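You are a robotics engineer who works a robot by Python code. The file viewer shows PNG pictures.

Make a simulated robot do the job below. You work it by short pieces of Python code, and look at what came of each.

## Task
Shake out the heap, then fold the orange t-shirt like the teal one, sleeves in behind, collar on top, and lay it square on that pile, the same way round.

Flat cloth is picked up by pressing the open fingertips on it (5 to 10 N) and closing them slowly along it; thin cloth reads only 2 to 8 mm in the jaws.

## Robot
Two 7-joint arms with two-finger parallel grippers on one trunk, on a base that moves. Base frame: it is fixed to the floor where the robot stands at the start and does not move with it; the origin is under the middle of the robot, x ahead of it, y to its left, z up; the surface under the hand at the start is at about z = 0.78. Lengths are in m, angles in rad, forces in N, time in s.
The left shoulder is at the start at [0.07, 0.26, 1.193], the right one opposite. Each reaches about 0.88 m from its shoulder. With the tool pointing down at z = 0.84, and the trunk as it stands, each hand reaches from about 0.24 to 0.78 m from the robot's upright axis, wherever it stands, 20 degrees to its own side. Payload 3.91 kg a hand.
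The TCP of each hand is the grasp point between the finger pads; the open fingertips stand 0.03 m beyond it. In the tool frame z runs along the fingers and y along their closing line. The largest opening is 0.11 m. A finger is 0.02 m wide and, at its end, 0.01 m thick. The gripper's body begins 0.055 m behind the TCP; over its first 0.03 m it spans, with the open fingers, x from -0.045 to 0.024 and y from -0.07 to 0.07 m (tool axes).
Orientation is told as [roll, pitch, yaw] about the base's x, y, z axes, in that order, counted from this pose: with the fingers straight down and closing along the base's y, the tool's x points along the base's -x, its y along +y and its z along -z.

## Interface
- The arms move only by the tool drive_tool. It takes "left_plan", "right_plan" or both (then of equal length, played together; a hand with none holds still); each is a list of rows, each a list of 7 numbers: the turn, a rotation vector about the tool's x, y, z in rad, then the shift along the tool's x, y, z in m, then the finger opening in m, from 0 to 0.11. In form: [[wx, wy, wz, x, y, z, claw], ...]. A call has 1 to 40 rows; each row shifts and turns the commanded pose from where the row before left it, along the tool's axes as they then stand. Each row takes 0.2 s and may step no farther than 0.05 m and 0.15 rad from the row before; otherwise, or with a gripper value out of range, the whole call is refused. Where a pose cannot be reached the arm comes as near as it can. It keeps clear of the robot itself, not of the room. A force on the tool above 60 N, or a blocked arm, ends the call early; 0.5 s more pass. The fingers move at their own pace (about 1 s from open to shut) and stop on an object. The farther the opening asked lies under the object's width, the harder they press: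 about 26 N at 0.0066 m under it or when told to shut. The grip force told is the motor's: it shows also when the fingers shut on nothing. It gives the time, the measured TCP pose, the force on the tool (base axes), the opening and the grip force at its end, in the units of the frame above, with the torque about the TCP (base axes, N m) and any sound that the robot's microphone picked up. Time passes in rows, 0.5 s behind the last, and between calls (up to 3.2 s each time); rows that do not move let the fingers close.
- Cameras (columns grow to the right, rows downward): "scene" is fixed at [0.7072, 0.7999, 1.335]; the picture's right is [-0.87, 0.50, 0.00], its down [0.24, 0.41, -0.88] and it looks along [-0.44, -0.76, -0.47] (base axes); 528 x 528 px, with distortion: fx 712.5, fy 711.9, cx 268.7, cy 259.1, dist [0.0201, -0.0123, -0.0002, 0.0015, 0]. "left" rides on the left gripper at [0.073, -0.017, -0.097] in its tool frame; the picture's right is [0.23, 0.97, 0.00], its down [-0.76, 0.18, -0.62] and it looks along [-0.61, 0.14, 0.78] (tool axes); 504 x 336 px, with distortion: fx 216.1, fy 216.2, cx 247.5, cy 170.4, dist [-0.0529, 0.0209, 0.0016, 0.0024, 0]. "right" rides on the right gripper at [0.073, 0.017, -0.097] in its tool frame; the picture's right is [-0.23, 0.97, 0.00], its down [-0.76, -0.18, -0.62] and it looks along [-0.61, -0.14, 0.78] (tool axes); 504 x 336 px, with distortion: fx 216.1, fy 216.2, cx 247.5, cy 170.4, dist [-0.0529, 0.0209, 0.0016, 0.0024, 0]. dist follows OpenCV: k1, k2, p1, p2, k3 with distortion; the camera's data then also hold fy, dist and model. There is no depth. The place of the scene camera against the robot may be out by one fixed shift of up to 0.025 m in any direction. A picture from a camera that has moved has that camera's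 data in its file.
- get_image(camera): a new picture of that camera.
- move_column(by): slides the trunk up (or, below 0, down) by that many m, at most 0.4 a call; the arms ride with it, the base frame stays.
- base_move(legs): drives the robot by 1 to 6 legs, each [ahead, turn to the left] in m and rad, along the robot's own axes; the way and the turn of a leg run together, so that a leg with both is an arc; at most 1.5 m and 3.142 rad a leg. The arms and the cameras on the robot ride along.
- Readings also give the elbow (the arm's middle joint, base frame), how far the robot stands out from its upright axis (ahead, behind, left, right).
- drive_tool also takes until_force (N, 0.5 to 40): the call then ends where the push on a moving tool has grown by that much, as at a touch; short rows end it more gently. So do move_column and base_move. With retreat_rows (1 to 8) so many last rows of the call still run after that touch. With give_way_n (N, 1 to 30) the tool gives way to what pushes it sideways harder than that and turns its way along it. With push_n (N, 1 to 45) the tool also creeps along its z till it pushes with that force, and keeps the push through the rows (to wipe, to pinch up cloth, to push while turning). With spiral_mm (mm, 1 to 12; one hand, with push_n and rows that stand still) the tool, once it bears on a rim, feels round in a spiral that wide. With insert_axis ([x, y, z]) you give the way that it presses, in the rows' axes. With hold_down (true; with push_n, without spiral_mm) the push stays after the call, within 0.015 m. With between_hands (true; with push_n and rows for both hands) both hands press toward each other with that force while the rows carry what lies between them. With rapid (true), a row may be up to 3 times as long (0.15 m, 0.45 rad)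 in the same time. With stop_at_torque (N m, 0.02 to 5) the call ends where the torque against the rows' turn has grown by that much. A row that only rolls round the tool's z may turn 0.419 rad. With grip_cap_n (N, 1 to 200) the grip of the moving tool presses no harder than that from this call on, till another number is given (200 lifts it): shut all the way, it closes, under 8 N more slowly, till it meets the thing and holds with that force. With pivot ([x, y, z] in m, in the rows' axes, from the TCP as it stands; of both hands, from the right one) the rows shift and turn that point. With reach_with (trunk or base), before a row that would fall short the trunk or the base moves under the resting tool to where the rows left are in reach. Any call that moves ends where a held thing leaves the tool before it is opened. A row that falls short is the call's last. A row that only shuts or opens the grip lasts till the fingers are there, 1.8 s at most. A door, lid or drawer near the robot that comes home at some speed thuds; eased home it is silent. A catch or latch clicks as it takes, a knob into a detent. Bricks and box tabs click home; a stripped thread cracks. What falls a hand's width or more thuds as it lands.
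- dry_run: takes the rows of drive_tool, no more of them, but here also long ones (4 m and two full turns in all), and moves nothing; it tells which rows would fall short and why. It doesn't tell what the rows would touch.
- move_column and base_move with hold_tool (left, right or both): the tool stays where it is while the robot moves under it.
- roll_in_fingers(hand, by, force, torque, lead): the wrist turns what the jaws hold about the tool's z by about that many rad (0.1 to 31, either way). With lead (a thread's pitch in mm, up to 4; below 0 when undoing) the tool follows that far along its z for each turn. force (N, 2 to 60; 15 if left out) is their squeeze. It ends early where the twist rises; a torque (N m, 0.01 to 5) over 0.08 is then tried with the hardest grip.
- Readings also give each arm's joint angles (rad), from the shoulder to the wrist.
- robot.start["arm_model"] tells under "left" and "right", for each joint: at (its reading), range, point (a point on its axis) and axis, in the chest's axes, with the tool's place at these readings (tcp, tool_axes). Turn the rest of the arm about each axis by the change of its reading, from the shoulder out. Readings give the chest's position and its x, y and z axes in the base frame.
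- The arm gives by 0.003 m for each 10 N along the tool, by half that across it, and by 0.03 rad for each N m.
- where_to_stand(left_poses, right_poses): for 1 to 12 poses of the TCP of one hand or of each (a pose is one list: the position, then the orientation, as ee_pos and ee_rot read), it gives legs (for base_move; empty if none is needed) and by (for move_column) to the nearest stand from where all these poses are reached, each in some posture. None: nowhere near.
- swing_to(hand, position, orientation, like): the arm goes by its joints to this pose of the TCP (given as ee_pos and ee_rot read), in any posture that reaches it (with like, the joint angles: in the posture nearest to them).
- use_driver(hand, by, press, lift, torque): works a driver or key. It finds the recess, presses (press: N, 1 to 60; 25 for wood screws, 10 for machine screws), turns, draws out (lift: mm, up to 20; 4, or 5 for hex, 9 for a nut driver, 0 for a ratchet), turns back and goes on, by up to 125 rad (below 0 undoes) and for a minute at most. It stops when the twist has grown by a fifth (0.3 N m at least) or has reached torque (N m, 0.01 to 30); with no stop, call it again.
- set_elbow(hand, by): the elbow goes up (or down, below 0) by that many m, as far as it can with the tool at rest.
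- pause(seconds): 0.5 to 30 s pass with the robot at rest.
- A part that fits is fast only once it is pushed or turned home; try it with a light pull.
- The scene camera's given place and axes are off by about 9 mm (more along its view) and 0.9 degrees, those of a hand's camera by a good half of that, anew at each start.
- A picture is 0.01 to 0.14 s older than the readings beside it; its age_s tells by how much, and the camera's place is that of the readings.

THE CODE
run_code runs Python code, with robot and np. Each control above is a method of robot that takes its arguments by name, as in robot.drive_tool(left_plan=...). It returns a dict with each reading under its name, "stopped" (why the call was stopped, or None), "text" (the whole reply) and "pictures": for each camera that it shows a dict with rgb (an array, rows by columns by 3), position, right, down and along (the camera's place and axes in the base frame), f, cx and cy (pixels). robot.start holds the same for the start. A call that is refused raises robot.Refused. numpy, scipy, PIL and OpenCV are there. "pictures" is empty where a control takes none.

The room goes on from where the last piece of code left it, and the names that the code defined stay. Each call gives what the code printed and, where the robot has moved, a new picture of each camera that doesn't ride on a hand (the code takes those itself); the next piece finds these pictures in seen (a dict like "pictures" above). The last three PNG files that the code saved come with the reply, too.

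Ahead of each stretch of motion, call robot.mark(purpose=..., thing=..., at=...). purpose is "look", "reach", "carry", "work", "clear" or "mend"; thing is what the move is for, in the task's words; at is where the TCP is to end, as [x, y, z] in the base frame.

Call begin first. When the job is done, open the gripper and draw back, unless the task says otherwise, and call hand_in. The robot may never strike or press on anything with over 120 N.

Request:
begin()

```text
The code runs in /workdir/runs/start0.
time: 0.0
left_ee_pos: [0.3815, 0.5067, 1.1003]
left_ee_rot: [0.0, 0.0, 0.0]
left_wrist_force: [0.0, 0.0, 0.0]
left_wrist_torque: [0.0, 0.0, 0.0]
left_width: 0.11
left_finger_force: 0.0
left_joint angles: [-0.201, 2.203, 0.195, 2.028, -1.225, 0.524, 2.25]
left_elbow: [0.146, 0.562, 1.41]
right_ee_pos: [0.3161, 0.0234, 1.1218]
right_ee_rot: [-0.002, 0.0, 0.0]
right_wrist_force: [0.0, 0.0, 0.0]
right_wrist_torque: [0.0, 0.0, 0.0]
right_width: 0.11
right_finger_force: 0.0
right_joint angles: [2.194, -0.038, -1.468, 2.087, -1.29, 0.569, -2.47]
right_elbow: [0.374, -0.215, 1.415]
trunk travel left (down, up): [-0.703, 0.237]
robot x, y, heading: [0.0005, 0.0005, -0.0]
stands out: [0.46, 0.28, 0.64, 0.32]
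chest position: [0.0002, 0.0003, 1.1925]
chest axes: [[1.0, 0.0, -0.0001], [0.0, 1.0, -0.0002], [0.0001, 0.0002, 1.0]]
at 0 s; pictures: scene
```

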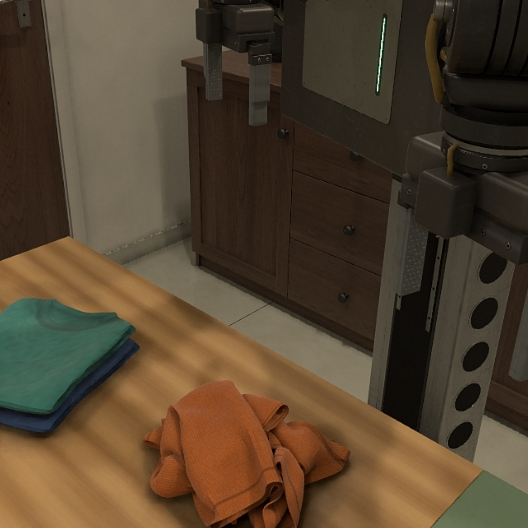

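```python
from PIL import Image
import cv2, json
print(robot.start.keys())
pics={}
for c in ['scene','left','right']:
    r=robot.get_image(camera=c)
    p=r['pictures'][c]; pics[c]=p
    print(c,{k:v for k,v in p.items() if k!='rgb'})
    Image.fromarray(p['rgb']).resize((p['rgb'].shape[1]*2,p['rgb'].shape[0]*2),Image.LANCZOS).save(f'{c}0.png')
print(robot.start['arm_model'])
print(r.keys())
```

```text
dict_keys(['stopped', 'text', 'time', 'left_ee_pos', 'left_ee_rot', 'left_wrist_force', 'left_wrist_torque', 'left_width', 'left_finger_force', 'left_joint angles', 'left_elbow', 'right_ee_pos', 'right_ee_rot', 'right_wrist_force', 'right_wrist_torque', 'right_width', 'right_finger_force', 'right_joint angles', 'right_elbow', 'trunk travel left (down, up)', 'robot x, y, heading', 'stands out', 'chest position', 'chest axes', 'pictures', 'arm_model'])
scene {'position': array([0.7072, 0.7999, 1.335 ]), 'right': array([-0.8662,  0.4996,  0.    ]), 'down': array([ 0.2367,  0.4104, -0.8806]), 'along': array([-0.44  , -0.7629, -0.4738]), 'f': 712.5, 'cx': 268.7, 'cy': 259.1, 'fy': 711.9, 'dist': array([ 0.0201, -0.0123, -0.0002,  0.0015,  0.    ]), 'model': 'radial', 'age_s': 0.044}
left {'position': array([0.3091, 0.4897, 1.1977]), 'right': array([-2.281e-01,  9.737e-01,  5.000e-04]), 'down': array([0.7616, 0.1781, 0.623 ]), 'along': array([ 0.6065,  0.1424, -0.7822]), 'f': 216.1, 'cx': 247.5, 'cy': 170.4, 'fy': 216.2, 'dist': array([-0.0529,  0.0209,  0.0016,  0.0024,  0.    ]), 'model': 'radial', 'age_s': 0.023}
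right {'position': array([0.2427, 0.0414, 1.2188]), 'right': array([ 0.2271,  0.9739, -0.0013]), 'down': array([ 0.7615, -0.1768,  0.6237]), 'along': array([ 0.6071, -0.1425, -0.7817]), 'f': 216.1, 'cx': 247.5, 'cy': 170.4, 'fy': 216.2, 'dist': array([-0.0529,  0.0209,  0.0016,  0.0024,  0.    ]), 'model': 'radial', 'age_s': 0.038}
{'left': {'at': [-0.20159, 2.20278, 0.19583, 2.02772, -1.2247, 0.52447, 2.25025], 'range': [[-1.15192, 2.96706], [-0.40143, 2.56563], [-2.56563, 2.56563], [0.03491, 2.51327], [-1.46608, 1.46608], [-2.00713, 2.00713], [-3.00197, 3.00197]], 'point': [[0.0698, 0.1875, 0.0001], [0.0698, 0.2599, 0.0001], [0.0833, 0.3514, 0.0659], [0.1453, 0.5616, 0.2179], [0.3568, 0.4759, 0.1653], [0.3812, 0.5061, 0.0982], [0.3812, 0.5061, 0.0432]], 'axis': [[0.0, -1.0, -0.0002], [0.9798, 0.0, -0.2], [-0.1182, -0.8068, -0.579], [0.0323, 0.5796, -0.8143], [-0.5438, -0.6733, -0.5009], [-0.7779, 0.6284, -0.0002], [-0.0002, 0.0, 1.0]], 'slides': [False, False, False, False, False, False, False], 'tcp': [0.3813, 0.5061, -0.0918], 'tool_axes': [[-1.0, 0.0001, -0.0002], [0.0001, 1.0, 0.0], [0.0002, 0.0, -1.0]]}, 'right': {'at': [2.19475, -0.03875, -1.46817, 2.08776, -1.2898, 0.56828, -2.46999], 'range': [[-1.15192, 2.96706], [-0.40143, 2.56563], [-2.56563, 2.56563], [0.03491, 2.51327], [-1.46608, 1.46608], [-2.00713, 2.00713], [-3.00197, 3.00197]], 'point': [[0.0698, -0.1881, 0.0], [0.0698, -0.2604, 0.0], [0.1619, -0.2561, 0.0663], [0.3739, -0.215, 0.2229], [0.2829, -0.0026, 0.1848], [0.3156, 0.0232, 0.1195], [0.3157, 0.0231, 0.0645]], 'axis': [[0.0, -1.0, -0.0002], [0.5843, 0.0002, -0.8115], [0.8109, 0.0386, 0.5839], [-0.578, -0.1026, 0.8095], [0.6598, 0.5249, 0.5377], [-0.6215, 0.7834, -0.002], [0.0008, -0.0019, -1.0]], 'slides': [False, False, False, False, False, False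, False], 'tcp': [0.3158, 0.0228, -0.0705], 'tool_axes': [[-1.0, 0.0008, -0.0008], [0.0008, 1.0, -0.0019], [0.0008, -0.0019, -1.0]]}}
dict_keys(['stopped', 'text', 'taken', 'pictures'])
at 0 s; pictures: scene0.png, left0.png, right0.png
```

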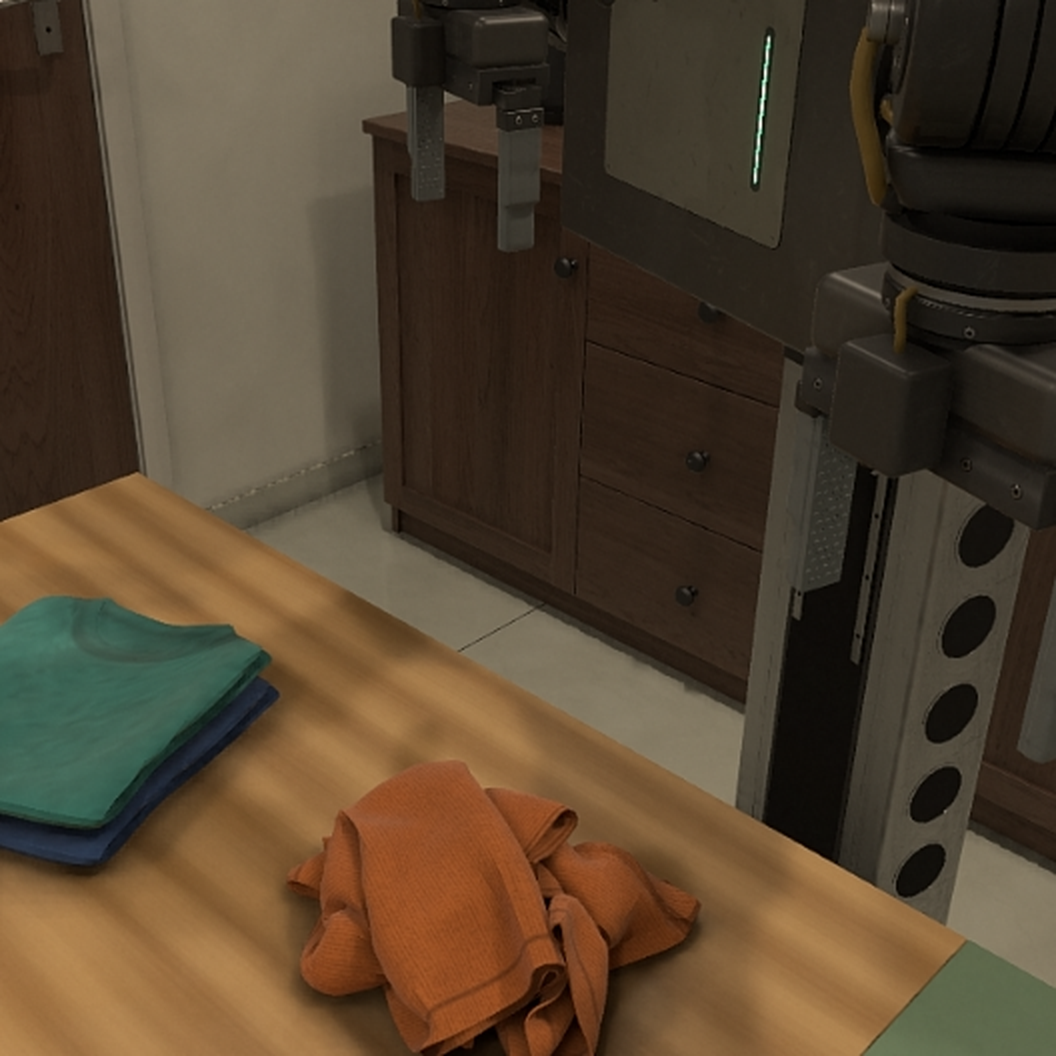

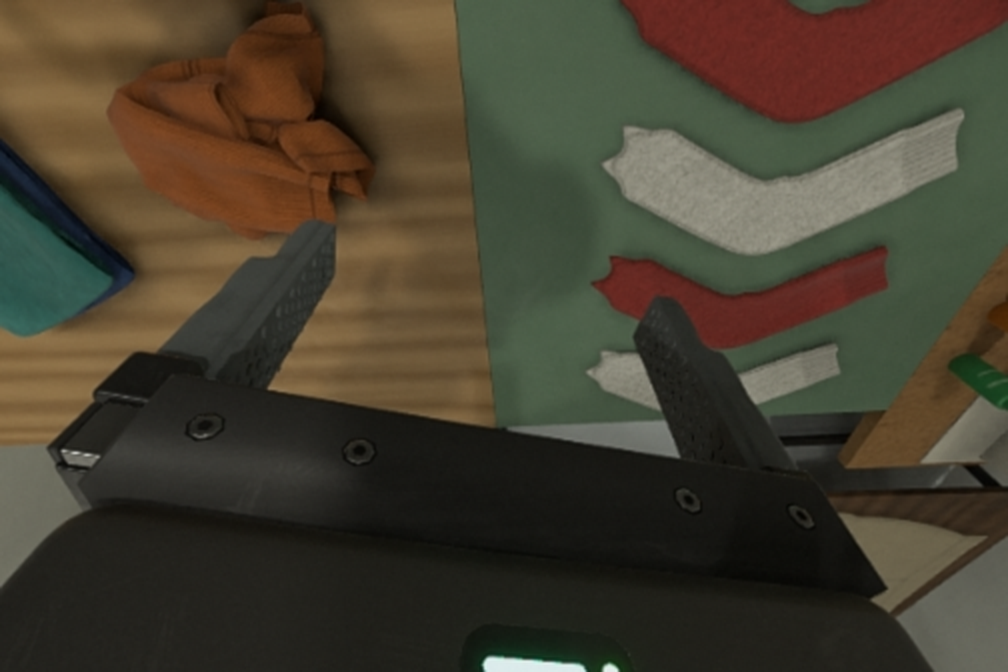

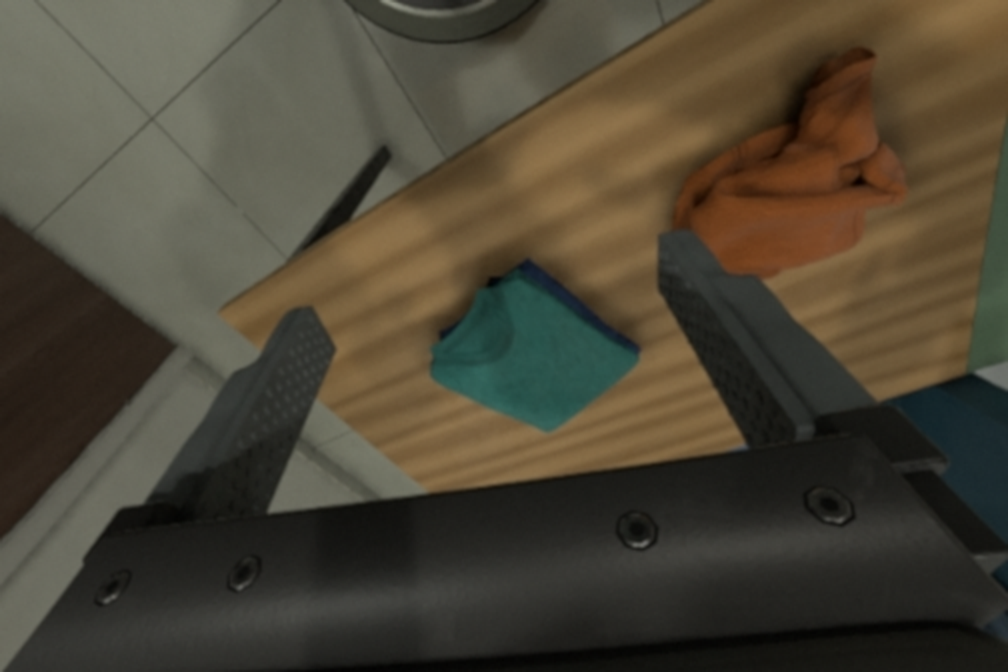

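```python
from scipy.spatial.transform import Rotation as Rot
from PIL import ImageDraw
def K(p): return np.array([[p['f'],0,p['cx']],[0,p.get('fy',p['f']),p['cy']],[0,0,1]])
def Rc(p): return np.array([p['right'],p['down'],p['along']])
def proj(p,X):
    X=np.asarray(X,float); sh=X.shape[:-1]; X=X.reshape(-1,3)
    c=(X-p['position'])@Rc(p).T
    x=c[:,0]/c[:,2]; y=c[:,1]/c[:,2]; k1,k2,p1,p2,k3=p['dist']
    r2=x*x+y*y; s=1+k1*r2+k2*r2*r2
    xd=x*s+2*p1*x*y+p2*(r2+2*x*x); yd=y*s+p1*(r2+2*y*y)+2*p2*x*y
    u=np.stack([p['f']*xd+p['cx'],p['fy']*yd+p['cy']],-1)
    u[(c[:,2]<=0.01)|(r2>3.0)]=-1e4
    return u.reshape(*sh,2)
def ray(p,uv):
    n=cv2.undistortPointsIter(np.array([[uv]],float),K(p),np.array(p['dist']),None,None,(3,50,1e-9))[0,0]
    d=np.array([n[0],n[1],1])@Rc(p); return d/np.linalg.norm(d)
def hit(p,uv,z=0.78):
    d=ray(p,uv); return p['position']+d*(z-p['position'][2])/d[2]
def tri(*obs):
    A=np.zeros((3,3));b=np.zeros(3)
    for p,uv in obs:
        d=ray(p,uv);M=np.eye(3)-np.outer(d,d);A+=M;b+=M@p['position']
    X=np.linalg.solve(A,b)
    return X,[float(np.linalg.norm((np.eye(3)-np.outer(ray(p,uv),ray(p,uv)))@(X-p['position']))) for p,uv in obs]
def ortho(p,z=0.78,xr=(0.1,1.0),yr=(-0.7,0.8),s=700,grid=0.1,name=None,gain=1.0):
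    # picture up = +x, picture left = +y
    xs=xr[1]-np.arange(int((xr[1]-xr[0])*s))/s; ys=yr[1]-np.arange(int((yr[1]-yr[0])*s))/s
    X,Y=np.meshgrid(xs,ys,indexing='ij')
    u=proj(p,np.stack([X,Y,np.full_like(X,z)],-1)).astype(np.float32)
    im=cv2.remap(p['rgb'],u[...,0],u[...,1],cv2.INTER_CUBIC)
    im=np.clip(im*gain,0,255).astype(np.uint8)
    I=Image.fromarray(im); d=ImageDraw.Draw(I,'RGBA')
    if grid:
        for x in np.arange(np.ceil(xr[0]/grid)*grid,xr[1],grid):
            r=(xr[1]-x)*s; d.line([(0,r),(I.width,r)],fill=(255,255,255,60)); d.text((2,r),f'x{x:.2f}',fill=(255,255,0,255))
        for y in np.arange(np.ceil(yr[0]/grid)*grid,yr[1],grid):
            c=(yr[1]-y)*s; d.line([(c,0),(c,I.height)],fill=(255,255,255,60)); d.text((c+2,2),f'y{y:.2f}',fill=(255,255,0,255))
    if name: I.save(name)
    return I
for c in pics: ortho(pics[c],name=f'o_{c}.png',xr=(0.0,1.1),yr=(-0.8,0.9),s=650)
```

```text
at 0 s; pictures: o_scene.png, o_left.png, o_right.png
```

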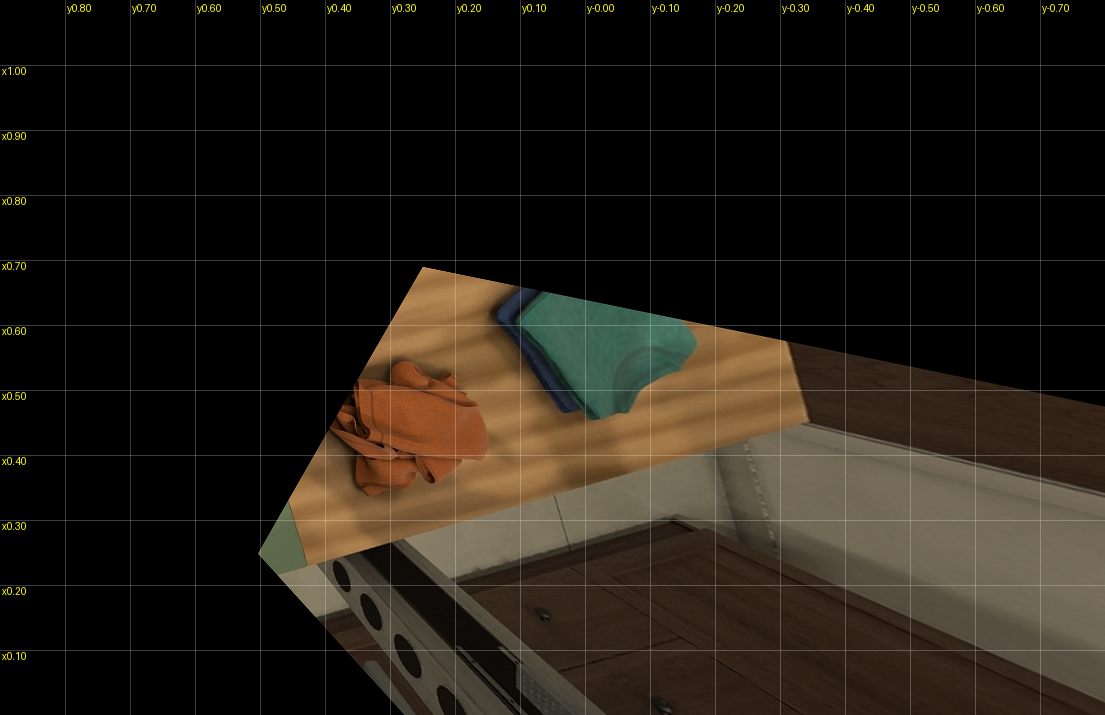

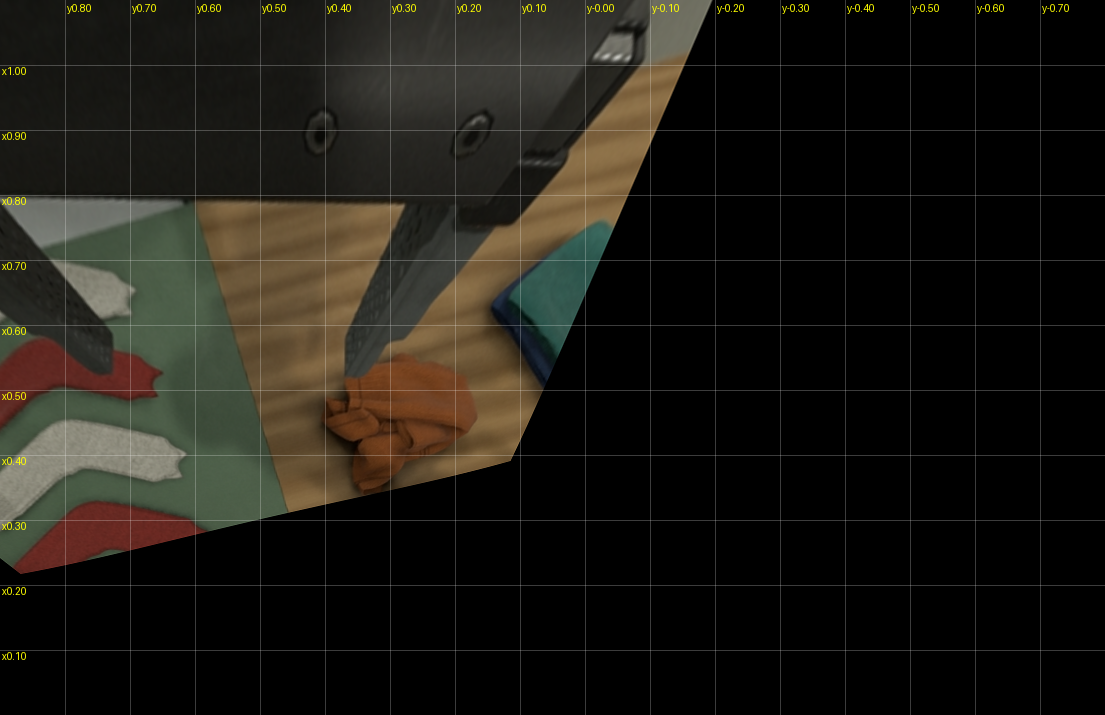

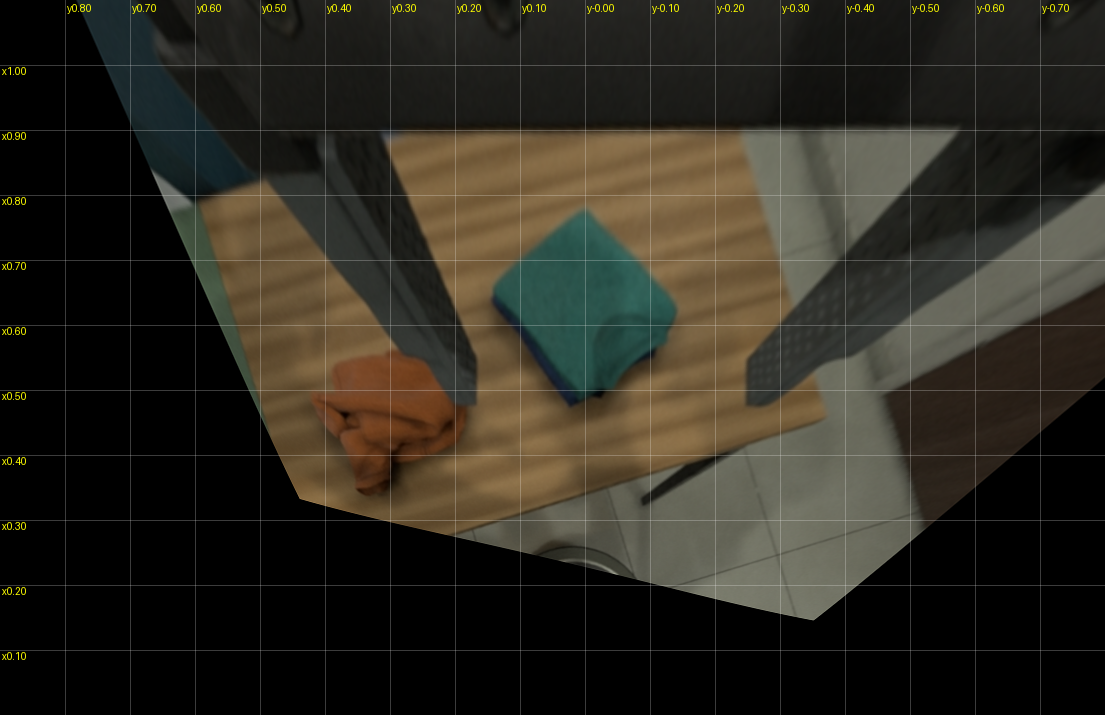

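```python
def crop(p,box,s=4,name=None,gain=1.0,gamma=1.0,ticks=20):
    a=np.clip(255*(p['rgb']/255*gain)**gamma,0,255).astype(np.uint8)
    I=Image.fromarray(a).crop(box); I=I.resize((int(I.width*s),int(I.height*s)),Image.BICUBIC)
    d=ImageDraw.Draw(I,'RGBA')
    if ticks:
        for u in range((box[0]//ticks+1)*ticks,box[2],ticks):
            c=(u-box[0]+.5)*s; d.line([(c,0),(c,8)],fill=(255,255,0,255)); d.text((c+2,8),str(u),fill=(255,255,0,255))
        for v in range((box[1]//ticks+1)*ticks,box[3],ticks):
            c=(v-box[1]+.5)*s; d.line([(0,c),(8,c)],fill=(255,255,0,255)); d.text((10,c-4),str(v),fill=(255,255,0,255))
    if name: I.save(name)
    return I
crop(pics['scene'],(130,360,370,528),5,'a.png',gain=1.3)
crop(pics['scene'],(0,280,160,450),6,'b.png',gain=1.6)
crop(pics['left'],(40,0,200,130),7,'c.png',gain=1.7)
```

```text
at 0 s; pictures: a.png, b.png, c.png
```

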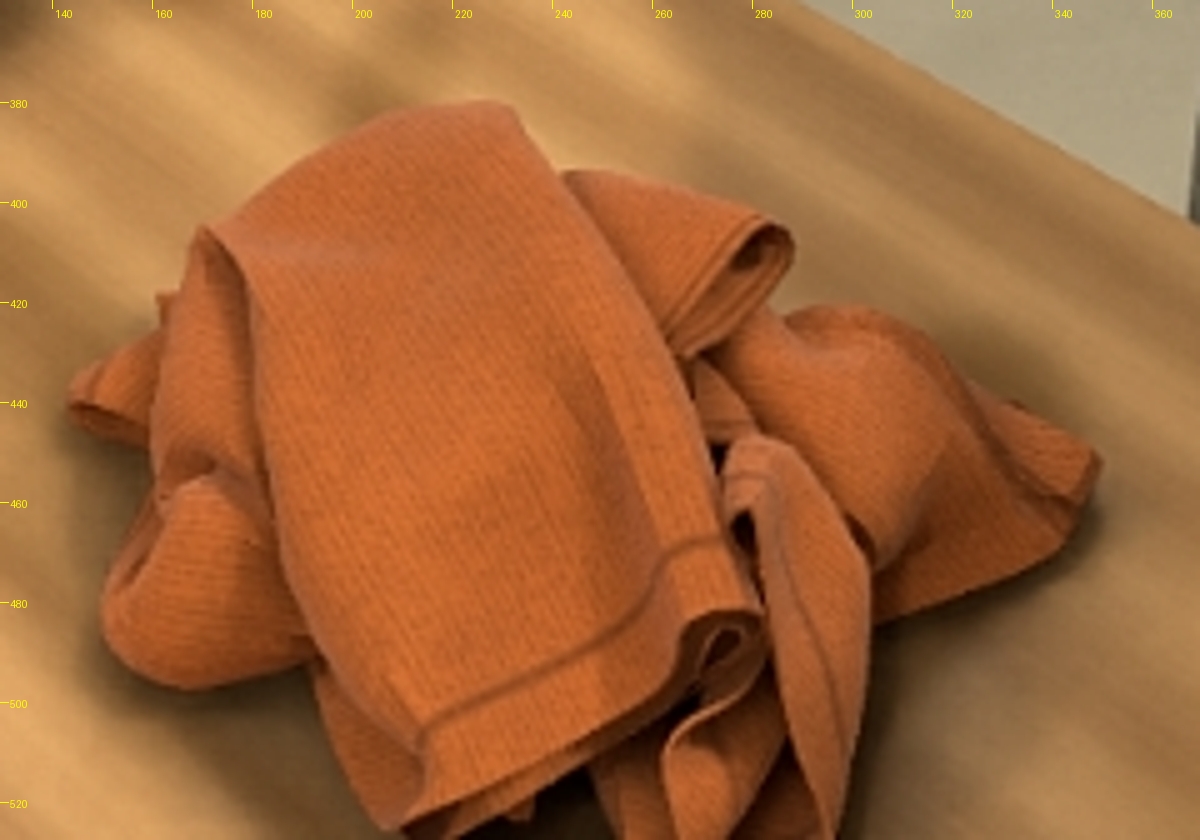

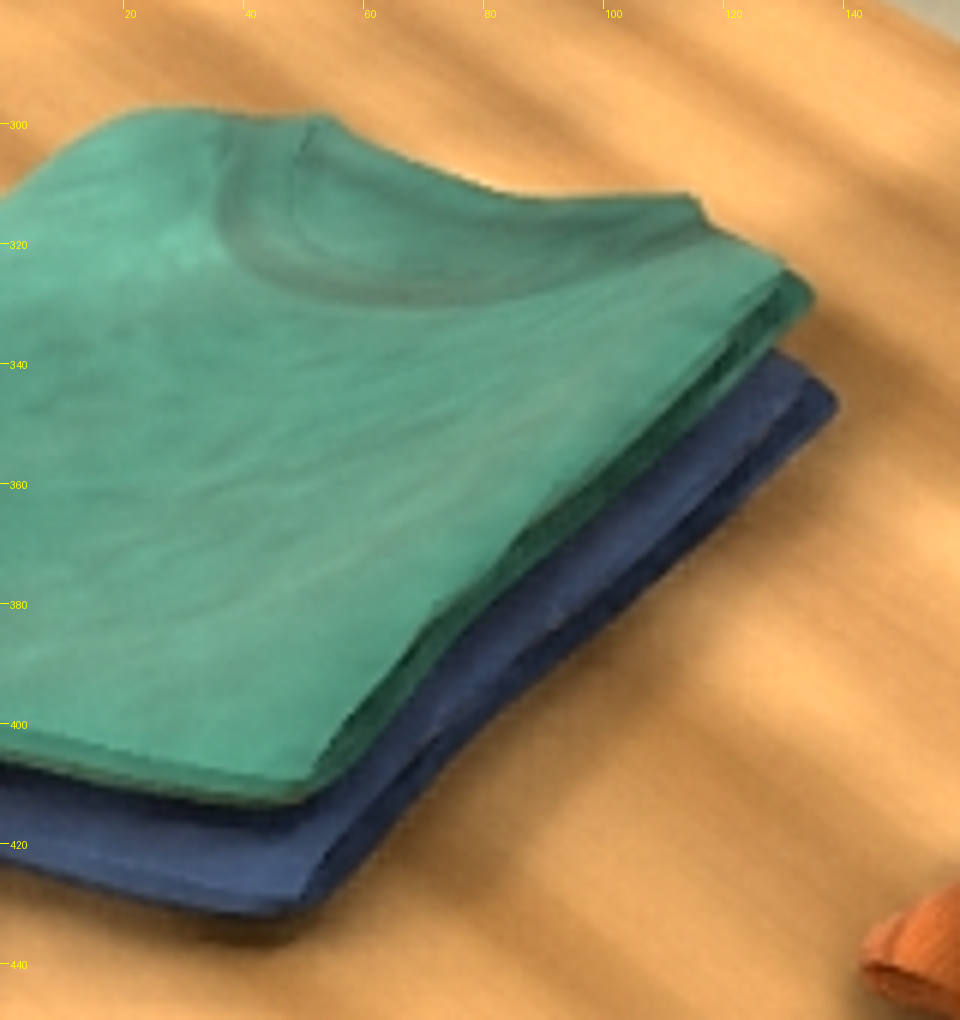

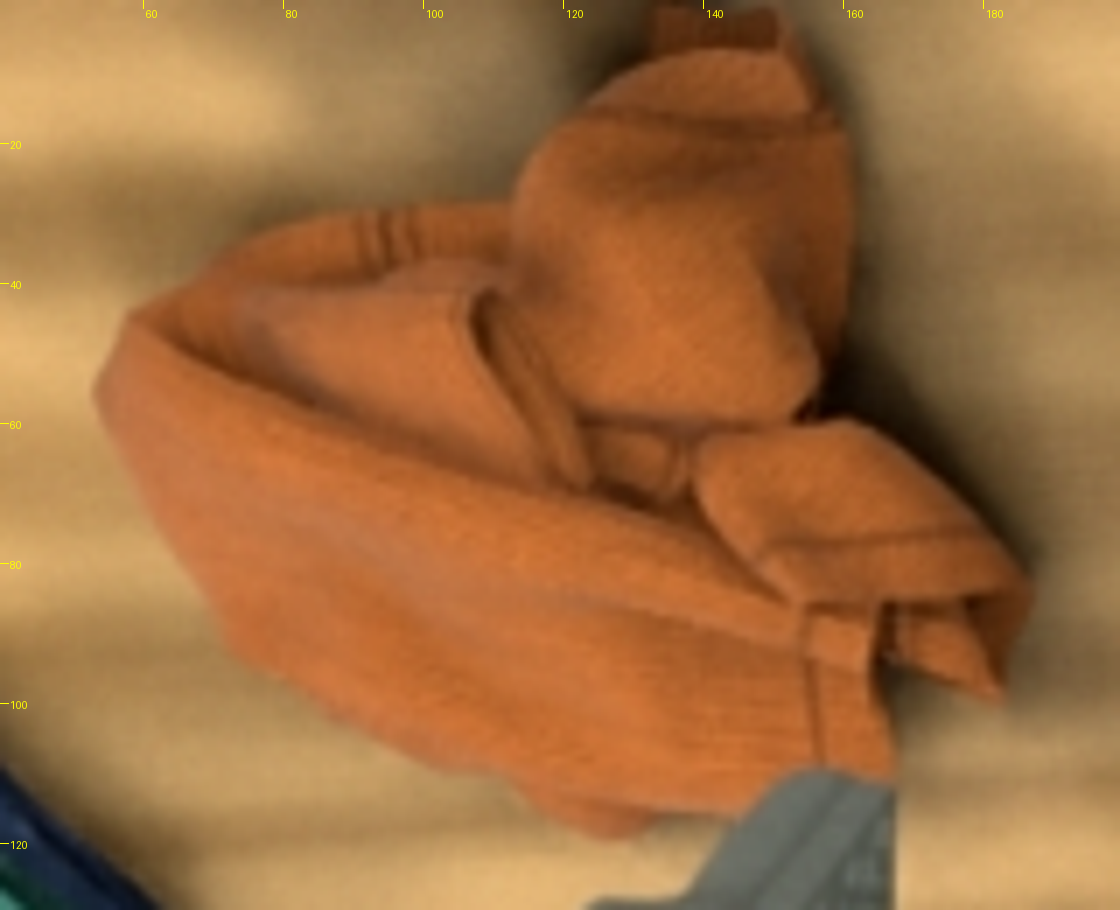

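```python
from scipy.spatial.transform import Slerp
from scipy.interpolate import CubicSpline, PchipInterpolator
R0=np.diag([-1.,1,-1])
def RR(roll=0,pitch=0,yaw=0): return Rot.from_euler('xyz',[roll,pitch,yaw]).as_matrix()@R0
def eul(R): return Rot.from_matrix(R@R0).as_euler('xyz')
S=dict(robot.start)
def pose(h): return np.array(S[h+'_ee_pos'],float),RR(*S[h+'_ee_rot'])
def upd(r,show=True):
    for k,v in r.items():
        if k not in('pictures',): S[k]=v
    if show:
        print('t',r.get('time'),'stopped:',r['stopped'])
        for h in('left','right'):
            print(' ',h,np.round(S[h+'_ee_pos'],4),np.round(S[h+'_ee_rot'],3),'F',S[h+'_wrist_force'],'w',S[h+'_width'],'g',S[h+'_finger_force'],'q',np.round(S[h+'_joint angles'],2))
    return r
CW={'left':0.11,'right':0.11}
def torows(h,poses,start=None):
    p,R=start if start is not None else pose(h); rows=[]
    for q,Q,w in poses:
        rows.append([*Rot.from_matrix(R.T@Q).as_rotvec(),*(R.T@(q-p)),float(w)]); p,R=q,Q
    return [[float(x) for x in r] for r in rows]
def sample(h,wps,n,ease=True,start=None,ts=None):
    # wps: list of (pos,R or None,width or None); smooth path through them
    p,R=start if start is not None else pose(h)
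    P=[p];Rs=[R];W=[CW[h]]
    for q,Q,w in wps:
        P.append(np.array(q,float) if q is not None else P[-1]);Rs.append(Q if Q is not None else Rs[-1]);W.append(w if w is not None else W[-1])
    P=np.array(P);RO=Rot.from_matrix(np.array(Rs))
    if ts is None:
        d=[max(np.linalg.norm(P[i+1]-P[i]),(RO[i].inv()*RO[i+1]).magnitude()/3,1e-4) for i in range(len(P)-1)]
        ts=np.r_[0,np.cumsum(d)]
    ts=np.array(ts,float)/ts[-1]
    t=np.arange(1,n+1)/n
    if ease: t=0.5*t+0.5*(0.5-0.5*np.cos(np.pi*t))
    t=np.clip(t,0,1)
    f=PchipInterpolator(ts,P);sl=Slerp(ts,RO)
    return [(f(x),sl(x).as_matrix(),np.interp(x,ts,W)) for x in t]
def plan(left=None,right=None,v=0.04,w=0.12,nmin=2,ease=True,ts=None,n=None):
    hs={h:x for h,x in(('left',left),('right',right)) if x is not None}
    for m in ([n] if n else range(nmin,200)):
        out={h:torows(h,sample(h,x,m,ease,ts=ts)) for h,x in hs.items()}
        if n or all(np.linalg.norm(r[3:6])<=v and np.linalg.norm(r[:3])<=w for rs in out.values() for r in rs): break
    return {h+'_plan':r for h,r in out.items()}
def run(pl,show=True,**kw):
    n=len(next(iter(pl.values())))
    for i in range(0,n,40):
        r=robot.drive_tool(**{k:v[i:i+40] for k,v in pl.items()},**kw); upd(r,show and (i+40>=n or r['stopped']))
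        for k,v in pl.items(): CW[k[:-5]]=v[i:i+40][-1][6]
        if r['stopped']: break
    return r
def dry(pl):
    r=robot.dry_run(**{k:v[:40] for k,v in pl.items()}); print(len(next(iter(pl.values()))),'rows:',r['text']); return r
def snap(c): return robot.get_image(camera=c)['pictures'][c]
sc,L,Rr=pics['scene'],pics['left'],pics['right']
print('cabinet',hit(sc,(195,262),0),hit(sc,(370,355),0))
print('base front',hit(Rr,(220,20),0.1),'leg',hit(Rr,(193,74),0))
print('table corner',tri((sc,(68,236.5)),(Rr,(110,155.5))))
print('teal left corner',tri((sc,(51,409.5)),(Rr,(319,177)),(L,(57,140))))
print('blue left corner',tri((sc,(48,431)),(L,(67,136))))
print('teal collar tip',tri((sc,(114.5,312)),(Rr,(240,145))))
pl=plan(left=[((0.40,0.27,1.0),RR(),0.07)],right=[((0.36,-0.12,1.08),RR(),0.07)])
dry(pl)
```

```text
cabinet [-0.26992177 -1.47339225  0.        ] [-0.48988991 -0.63529203  0.        ]
base front [ 0.27294704 -0.09042156  0.1       ] leg [ 0.47583816 -0.31649866  0.        ]
table corner (array([ 0.45372983, -0.36106893,  0.77644021]), [0.006719683526142672, 0.006719683526142677])
teal left corner (array([0.61521707, 0.14135821, 0.81198066]), [0.007745485011901861, 0.007319153875953961, 0.007417532907196401])
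blue left corner (array([0.6168501 , 0.15785422, 0.79604733]), [0.0006454355291327213, 0.000645435529132649])
teal collar tip (array([ 0.48082876, -0.02931324,  0.80846755]), [0.00647897514634341, 0.006478975146343191])
9 rows: left hand would fall short: row 8, 9 (row 8: joint 2, 7 at its end (1 is at the shoulder); short by 0.023 m and 0.0 rad; the last pose is in reach with the trunk moved by 0.15 m; with reach_with the robot looks for a place from which the rows are in reach)
at 0 s; pictures: scene
```

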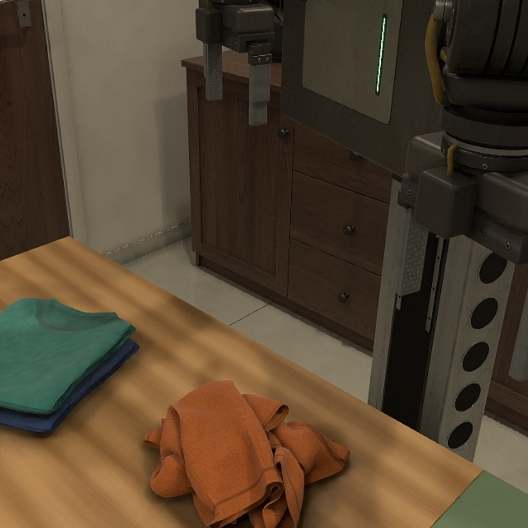

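```python
from scipy.optimize import least_squares
AM=robot.start['arm_model']
def rod(a,t):
    Kx=np.array([[0,-a[2],a[1]],[a[2],0,-a[0]],[-a[1],a[0],0]]); return np.eye(3)+np.sin(t)*Kx+(1-np.cos(t))*Kx@Kx
_A={h:(np.array(AM[h]['at']),np.array(AM[h]['point']),np.array(AM[h]['axis'])/np.linalg.norm(AM[h]['axis'],axis=1)[:,None],np.array(AM[h]['tcp']),np.array(AM[h]['tool_axes']).T,np.array(AM[h]['range'])) for h in AM}
def fk(h,q,full=False):
    at,pt,ax,tcp,ta,_=_A[h]; R=np.eye(3);t=np.zeros(3);pts=[];axs=[]
    for i in range(7):
        pts.append(R@pt[i]+t);axs.append(R@ax[i])
        Ri=rod(ax[i],q[i]-at[i]); t=R@(pt[i]-Ri@pt[i])+t; R=R@Ri
    if full: return R@tcp+t,R@ta,np.array(pts),np.array(axs)
    return R@tcp+t,R@ta
def ik(h,p,R,q0,it=60,center=0.0):
    rg=_A[h][5]; q=np.array(q0,float); mid=rg.mean(1); half=(rg[:,1]-rg[:,0])/2
    for k in range(it):
        pp,Q,pts,axs=fk(h,q,True)
        e=np.r_[p-pp,0.3*Rot.from_matrix(R@Q.T).as_rotvec()]
        J=np.vstack([np.cross(axs,pp-pts).T,0.3*axs.T])
        Ji=J.T@np.linalg.inv(J@J.T+1e-4*np.eye(6))
        dq=Ji@e
        if center and k<it-10: dq+=(np.eye(7)-Ji@J)@(-center*((q-mid)/half)**5)
        m=np.abs(dq).max()
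        if m>0.3: dq*=0.3/m
        q=np.clip(q+dq,rg[:,0]+0.02,rg[:,1]-0.02)
        if not center and np.linalg.norm(e)<1e-4: break
    pp,Q=fk(h,q); return q,np.linalg.norm(np.r_[p-pp,0.3*Rot.from_matrix(R@Q.T).as_rotvec()])
def margin(h,q):
    rg=_A[h][5]; return np.minimum(q-rg[:,0],rg[:,1]-q).min()
def sols(h,p,R,n=25,seed=0):
    rg=_A[h][5]; rs=np.random.RandomState(seed); out=[]
    for i in range(n):
        q,e=ik(h,np.array(p),R,rs.uniform(rg[:,0],rg[:,1]),80,center=0.3)
        if e<2e-3 and not any(np.abs(q-o).max()<0.4 for o in out): out.append(q)
    return sorted(out,key=lambda q:-margin(h,q))
for h,s in(('left',1),('right',-1)):
  for p in [(0.40,0.15*s,-0.38),(0.40,0.15*s,-0.1),(0.6,0.15*s,-0.3)]:
    print(h,p)
    for q in sols(h,p,RR()): print('   ',np.round(q,2),round(margin(h,q),2),'elbow',np.round(fk(h,q,True)[2][3],2))
```

```text
left (0.4, 0.15, -0.38)
left (0.4, 0.15, -0.1)
    [ 2.29  0.41 -1.89  2.23 -1.14  0.5  -2.88] 0.12 elbow [0.35 0.38 0.23]
left (0.6, 0.15, -0.3)
right (0.4, -0.15, -0.38)
right (0.4, -0.15, -0.1)
    [ 2.29  0.4  -1.89  2.23 -1.14  0.5  -2.88] 0.12 elbow [ 0.35 -0.38  0.23]
right (0.6, -0.15, -0.3)
at 0 s; pictures: none, as the robot has not moved
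```

```python
def ikb(h,p,R,q0,wc=0.02,wq=0.0):
    rg=_A[h][5]; mid=rg.mean(1); half=(rg[:,1]-rg[:,0])/2; q0=np.clip(q0,rg[:,0]+0.011,rg[:,1]-0.011)
    def f(q):
        pp,Q=fk(h,q); return np.r_[pp-p,0.3*Rot.from_matrix(Q@R.T).as_rotvec(),wc*((q-mid)/half)**3,wq*(q-q0)]
    def J(q):
        pp,Q,pts,axs=fk(h,q,True)
        return np.vstack([np.cross(axs,pp-pts).T,0.3*axs.T,np.diag(wc*3*((q-mid)/half)**2/half),wq*np.eye(7)])
    r=least_squares(f,q0,J,bounds=(rg[:,0]+0.01,rg[:,1]-0.01),max_nfev=80)
    return r.x,np.linalg.norm(r.fun[:6])
def sols(h,p,R,n=25,seed=0):
    rg=_A[h][5]; rs=np.random.RandomState(seed); out=[]
    for i in range(n):
        q,e=ikb(h,np.array(p),R,rs.uniform(rg[:,0],rg[:,1]),wc=0.01)
        if e<3e-3 and not any(np.abs(q-o).max()<0.4 for o in out): out.append(q)
    return sorted(out,key=lambda q:-margin(h,q))
h='left'
for p in [(0.40,0.15,-0.38),(0.40,0.15,-0.1),(0.6,0.15,-0.3)]:
  for yaw in (0,-np.pi/2,np.pi/2,np.pi):
    print(h,p,round(yaw,2))
    for q in sols(h,p,RR(0,0,yaw),20): print('   ',np.round(q,2),round(margin(h,q),2),'elbow',np.round(fk(h,q,True)[2][3],2))
```

```text
left (0.4, 0.15, -0.38) 0
    [ 1.64  0.29 -2.16  2.09 -1.03 -0.21 -2.99] 0.01 elbow [0.44 0.34 0.01]
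left (0.4, 0.15, -0.38) -1.57
    [ 1.6   0.32 -2.1   2.09 -1.1  -0.22  1.7 ] 0.37 elbow [ 0.44  0.35 -0.  ]
left (0.4, 0.15, -0.38) 1.57
    [ 1.6   0.32 -2.1   2.09 -1.09 -0.22 -1.44] 0.37 elbow [ 0.44  0.35 -0.  ]
left (0.4, 0.15, -0.38) 3.14
    [ 1.6   0.32 -2.1   2.09 -1.09 -0.22  0.13] 0.37 elbow [ 0.44  0.35 -0.  ]
left (0.4, 0.15, -0.1) 0
    [ 2.33  0.39 -1.96  2.24 -1.07  0.5  -2.88] 0.13 elbow [0.34 0.38 0.24]
left (0.4, 0.15, -0.1) -1.57
    [ 2.32  0.39 -1.95  2.23 -1.09  0.5   1.83] 0.28 elbow [0.34 0.38 0.24]
left (0.4, 0.15, -0.1) 1.57
    [ 2.32  0.39 -1.95  2.23 -1.09  0.5  -1.31] 0.28 elbow [0.34 0.38 0.24]
left (0.4, 0.15, -0.1) 3.14
    [ 2.32  0.39 -1.95  2.23 -1.09  0.5   0.26] 0.28 elbow [0.34 0.38 0.24]
left (0.6, 0.15, -0.3) 0
left (0.6, 0.15, -0.3) -1.57
    [ 1.75  0.2  -2.11  1.34 -1.12  0.29  1.16] 0.35 elbow [0.44 0.31 0.05]
left (0.6, 0.15, -0.3) 1.57
    [ 1.76  0.19 -2.13  1.35 -1.1   0.3  -1.97] 0.37 elbow [0.44 0.31 0.06]
left (0.6, 0.15, -0.3) 3.14
    [ 1.75  0.2  -2.11  1.34 -1.12  0.29 -0.41] 0.35 elbow [0.44 0.31 0.05]
at 0 s; pictures: none, as the robot has not moved
```

```python
robot.mark(purpose="reach",thing="orange t-shirt heap",at=[0.45,0.30,1.0])
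r=upd(robot.base_move(legs=[[0.11,0.55]]))
print(r['text'])
pL=snap('left');pR=snap('right')
Image.fromarray(pL['rgb']).resize((1008,672),Image.BICUBIC).save('a.png')
Image.fromarray(pR['rgb']).resize((1008,672),Image.BICUBIC).save('b.png')
hist={'s0':pics['scene'],'l0':pics['left'],'r0':pics['right'],'l1':pL,'r1':pR}
```

```text
t 2.1 stopped: None
  left [0.1801 0.6588 1.1006] [0.    0.    0.532] F [0.2, 0.4, -0.1] w 0.11 g 0.0 q [-0.2   2.2   0.2   2.03 -1.23  0.52  2.25]
  right [0.3685 0.2089 1.1223] [-0.002  0.     0.531] F [-0.3, 0.1, -0.1] w 0.11 g 0.0 q [ 2.2  -0.04 -1.47  2.09 -1.29  0.57 -2.47]
time: 2.1
left_ee_pos: [0.1801, 0.6588, 1.1006]
left_ee_rot: [0.0, 0.0, 0.532]
left_wrist_force: [0.2, 0.4, -0.1]
left_wrist_torque: [-0.06, 0.03, -0.01]
left_width: 0.11
left_finger_force: 0.0
left_joint angles: [-0.201, 2.203, 0.195, 2.028, -1.225, 0.524, 2.25]
left_elbow: [-0.051, 0.587, 1.41]
right_ee_pos: [0.3685, 0.2089, 1.1223]
right_ee_rot: [-0.002, 0.0, 0.531]
right_wrist_force: [-0.3, 0.1, -0.1]
right_wrist_torque: [-0.03, -0.03, -0.01]
right_width: 0.11
right_finger_force: 0.0
right_joint angles: [2.196, -0.04, -1.468, 2.087, -1.29, 0.569, -2.47]
right_elbow: [0.539, 0.034, 1.416]
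trunk travel left (down, up): [-0.703, 0.237]
robot x, y, heading: [0.1143, 0.0274, 0.531]
stands out: [0.46, 0.28, 0.64, 0.32]
chest position: [0.1083, 0.0287, 1.1925]
chest axes: [[0.862, 0.5069, 0.0001], [-0.5069, 0.862, 0.0004], [0.0001, -0.0004, 1.0]]
at 2 s; pictures: scene, a.png, b.png
```

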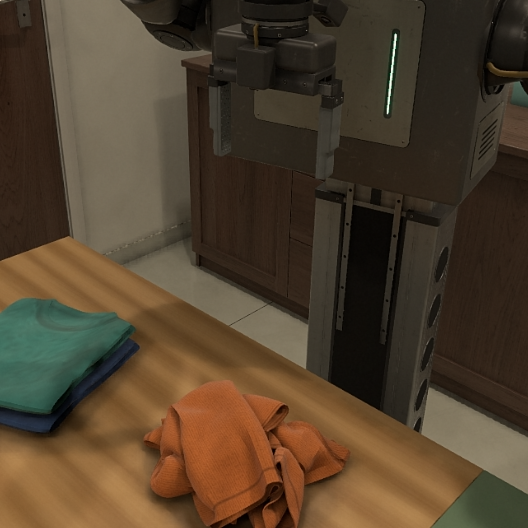

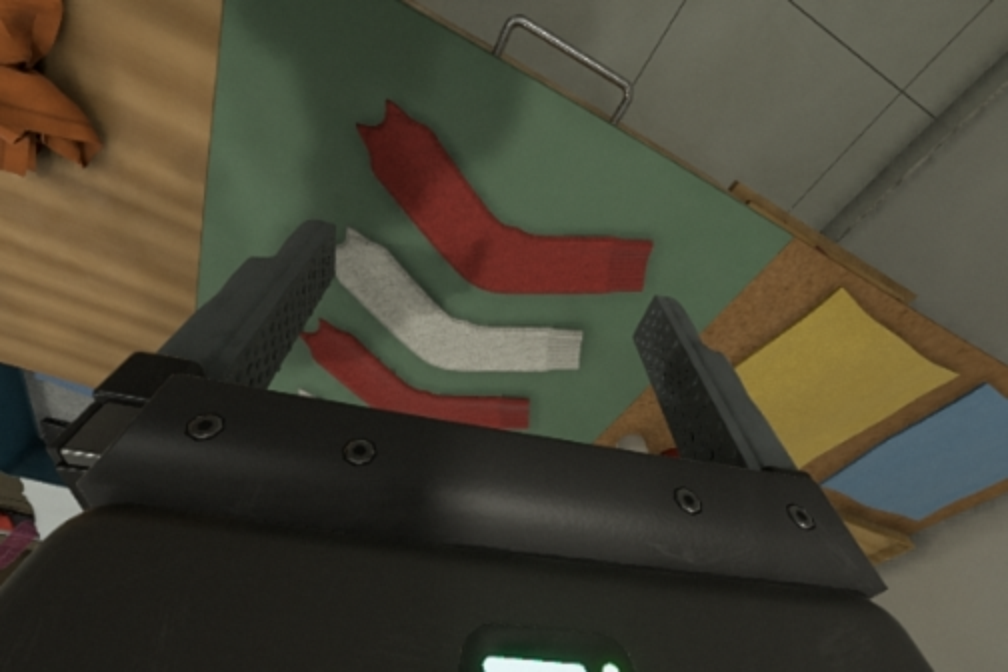

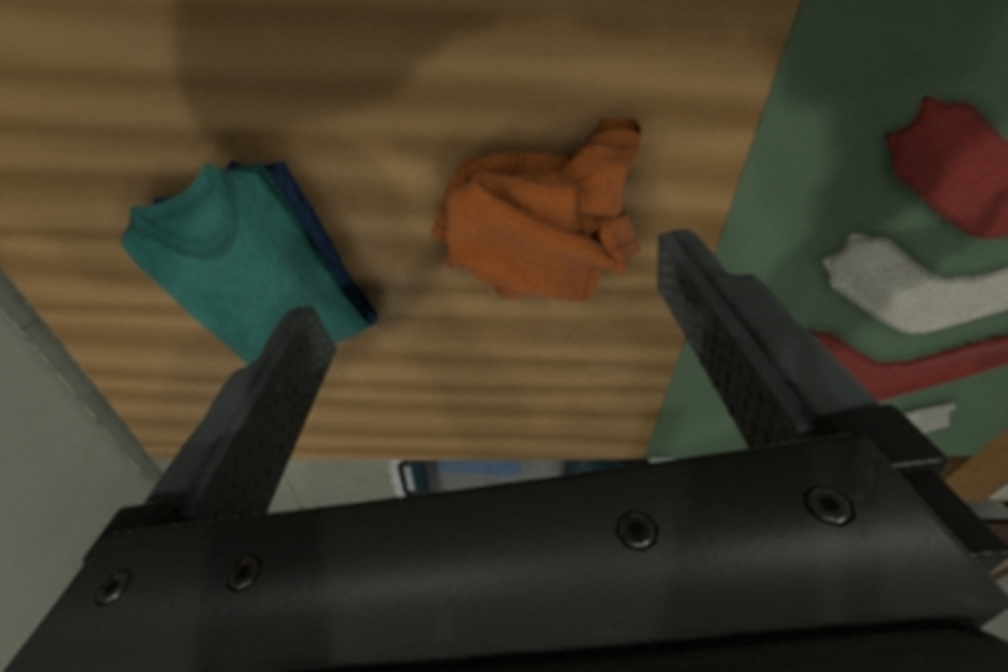

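```python
pl=plan(left=[((0.33,0.55,1.05),RR(0,0,-0.6),0.11),((0.46,0.41,0.955),RR(0,0,-1.5),0.11)],w=0.14)
r=dry(pl)
if 'short' not in r['text']:
    robot.mark(purpose="reach",thing="hem of the orange t-shirt",at=[0.46,0.41,0.955])
    run(pl)
    pL=snap('left');hist['l2']=pL
    crop(pL,(0,0,504,260),2.6,'a.png',gain=1.5)
```

```text
19 rows: left hand would fall short: row 15, 16, 17, 18, 19 (row 15: joint 1, 2 at its end (1 is at the shoulder); short by 0.011 m and 0.035 rad; another posture of the arm reaches the last pose; with reach_with the robot looks for a place from which the rows are in reach)
at 2 s; pictures: scene
```

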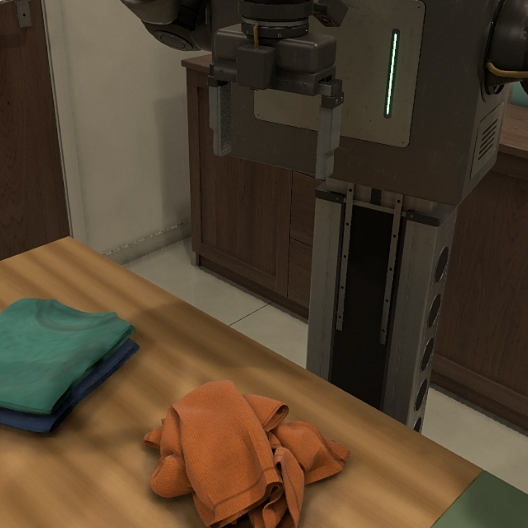

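```python
def chest():
    return np.array(S['chest position']),np.array(S['chest axes']).T
print(chest())
def tochest(p,R,dz=0):
    c,A=chest()
    hd=S['robot x, y, heading'][2]; A=Rot.from_euler('z',hd).as_matrix()
    return A.T@(np.array(p)-c-[0,0,dz]),A.T@R
def fkw(h,q):
    c,_=chest();A=Rot.from_euler('z',S['robot x, y, heading'][2]).as_matrix()
    p,R,pts,_=fk(h,q,True); return c+A@p,A@R,c+pts@A.T
print(fkw('left',S['left_joint angles'])[0],S['left_ee_pos'])
tp,tR=(0.46,0.42,0.965),RR(0,0,-1.5)
ss=sols('left',*tochest(tp,tR))
for q in ss: print(np.round(q,2),margin('left',q))
q0=np.array(S['left_joint angles']);q1=ss[0]
for t in np.linspace(0,1,9):
    p,R,pts=fkw('left',q0+(q1-q0)*t); print(np.round(p,3),np.round(R[:,2],2),np.round(pts[3],2))
```

```text
(array([0.1083, 0.0287, 1.1925]), array([[ 8.620e-01, -5.069e-01,  1.000e-04],
       [ 5.069e-01,  8.620e-01, -4.000e-04],
       [ 1.000e-04,  4.000e-04,  1.000e+00]]))
[0.18053891 0.6583064  1.10071378] [0.1801, 0.6588, 1.1006]
[ 1.98  0.34 -2.09  1.88 -1.09  0.26  1.04] 0.37161114335916623
[0.181 0.658 1.101] [-0.  0. -1.] [-0.05  0.59  1.41]
[0.143 0.668 1.051] [ 0.16 -0.13 -0.98] [-0.12  0.6   1.34]
[0.156 0.647 0.988] [ 0.3  -0.28 -0.91] [-0.14  0.62  1.25]
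[0.214 0.602 0.937] [ 0.37 -0.44 -0.82] [-0.11  0.64  1.17]
[0.291 0.539 0.913] [ 0.35 -0.56 -0.75] [-0.04  0.65  1.12]
[0.36  0.471 0.913] [ 0.24 -0.62 -0.75] [0.06 0.66 1.12]
[0.407 0.416 0.923] [ 0.11 -0.56 -0.82] [0.15 0.65 1.16]
[0.437 0.396 0.937] [ 0.01 -0.34 -0.94] [0.23 0.61 1.23]
[0.46  0.42  0.965] [ 0. -0. -1.] [0.28 0.55 1.32]
at 2 s; pictures: none, as the robot has not moved
```

```python
tp,tR=(0.46,0.42,0.98),RR(0,0,-1.5)
q1=sols('left',*tochest(tp,tR))[0]
robot.mark(purpose="reach",thing="hem of the orange t-shirt",at=list(tp))
r=upd(robot.swing_to(hand='left',position=list(tp),orientation=[0,0,-1.5],like=[float(x) for x in q1]))
pL=snap('left');hist['l2']=pL
crop(pL,(0,0,504,260),2.6,'a.png',gain=1.5)
```

```text
t 6.9 stopped: None
  left [0.4603 0.4206 0.9798] [-0.002 -0.002 -1.503] F [0.1, 0.0, 0.1] w 0.11 g 0.0 q [ 1.99  0.35 -2.05  1.88 -1.14  0.28  1.03]
  right [0.3685 0.2097 1.1221] [-0.002  0.     0.531] F [0.0, 0.3, 0.1] w 0.11 g 0.0 q [ 2.2  -0.04 -1.47  2.09 -1.29  0.57 -2.47]
at 7 s; pictures: scene, a.png
```

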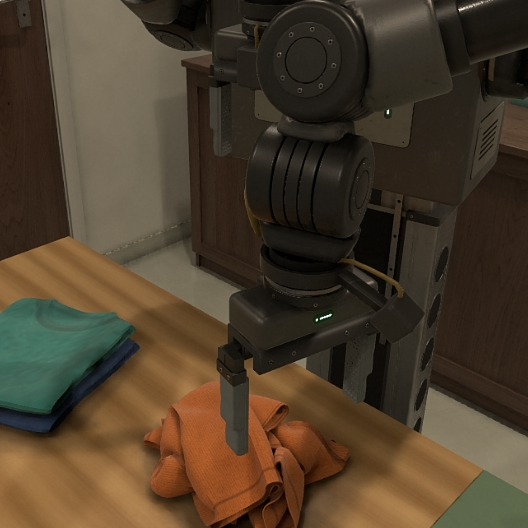

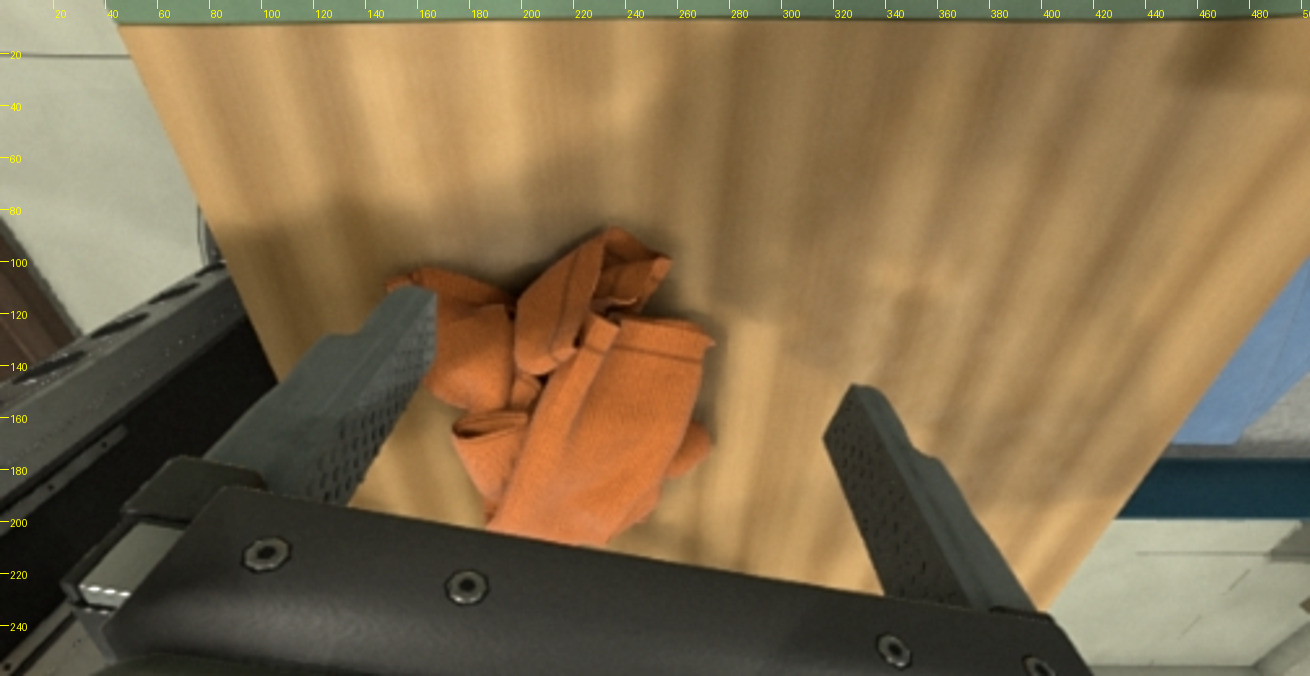

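```python
crop(pL,(140,75,290,215),7.5,'a.png',gain=1.7,ticks=10)
crop(hist['r1'],(205,50,335,160),8,'b.png',gain=2.0,ticks=10)
crop(hist['s0'],(180,440,320,528),8,'c.png',gain=1.6,gamma=0.8,ticks=10)
```

```text
at 7 s; pictures: a.png, b.png, c.png
```

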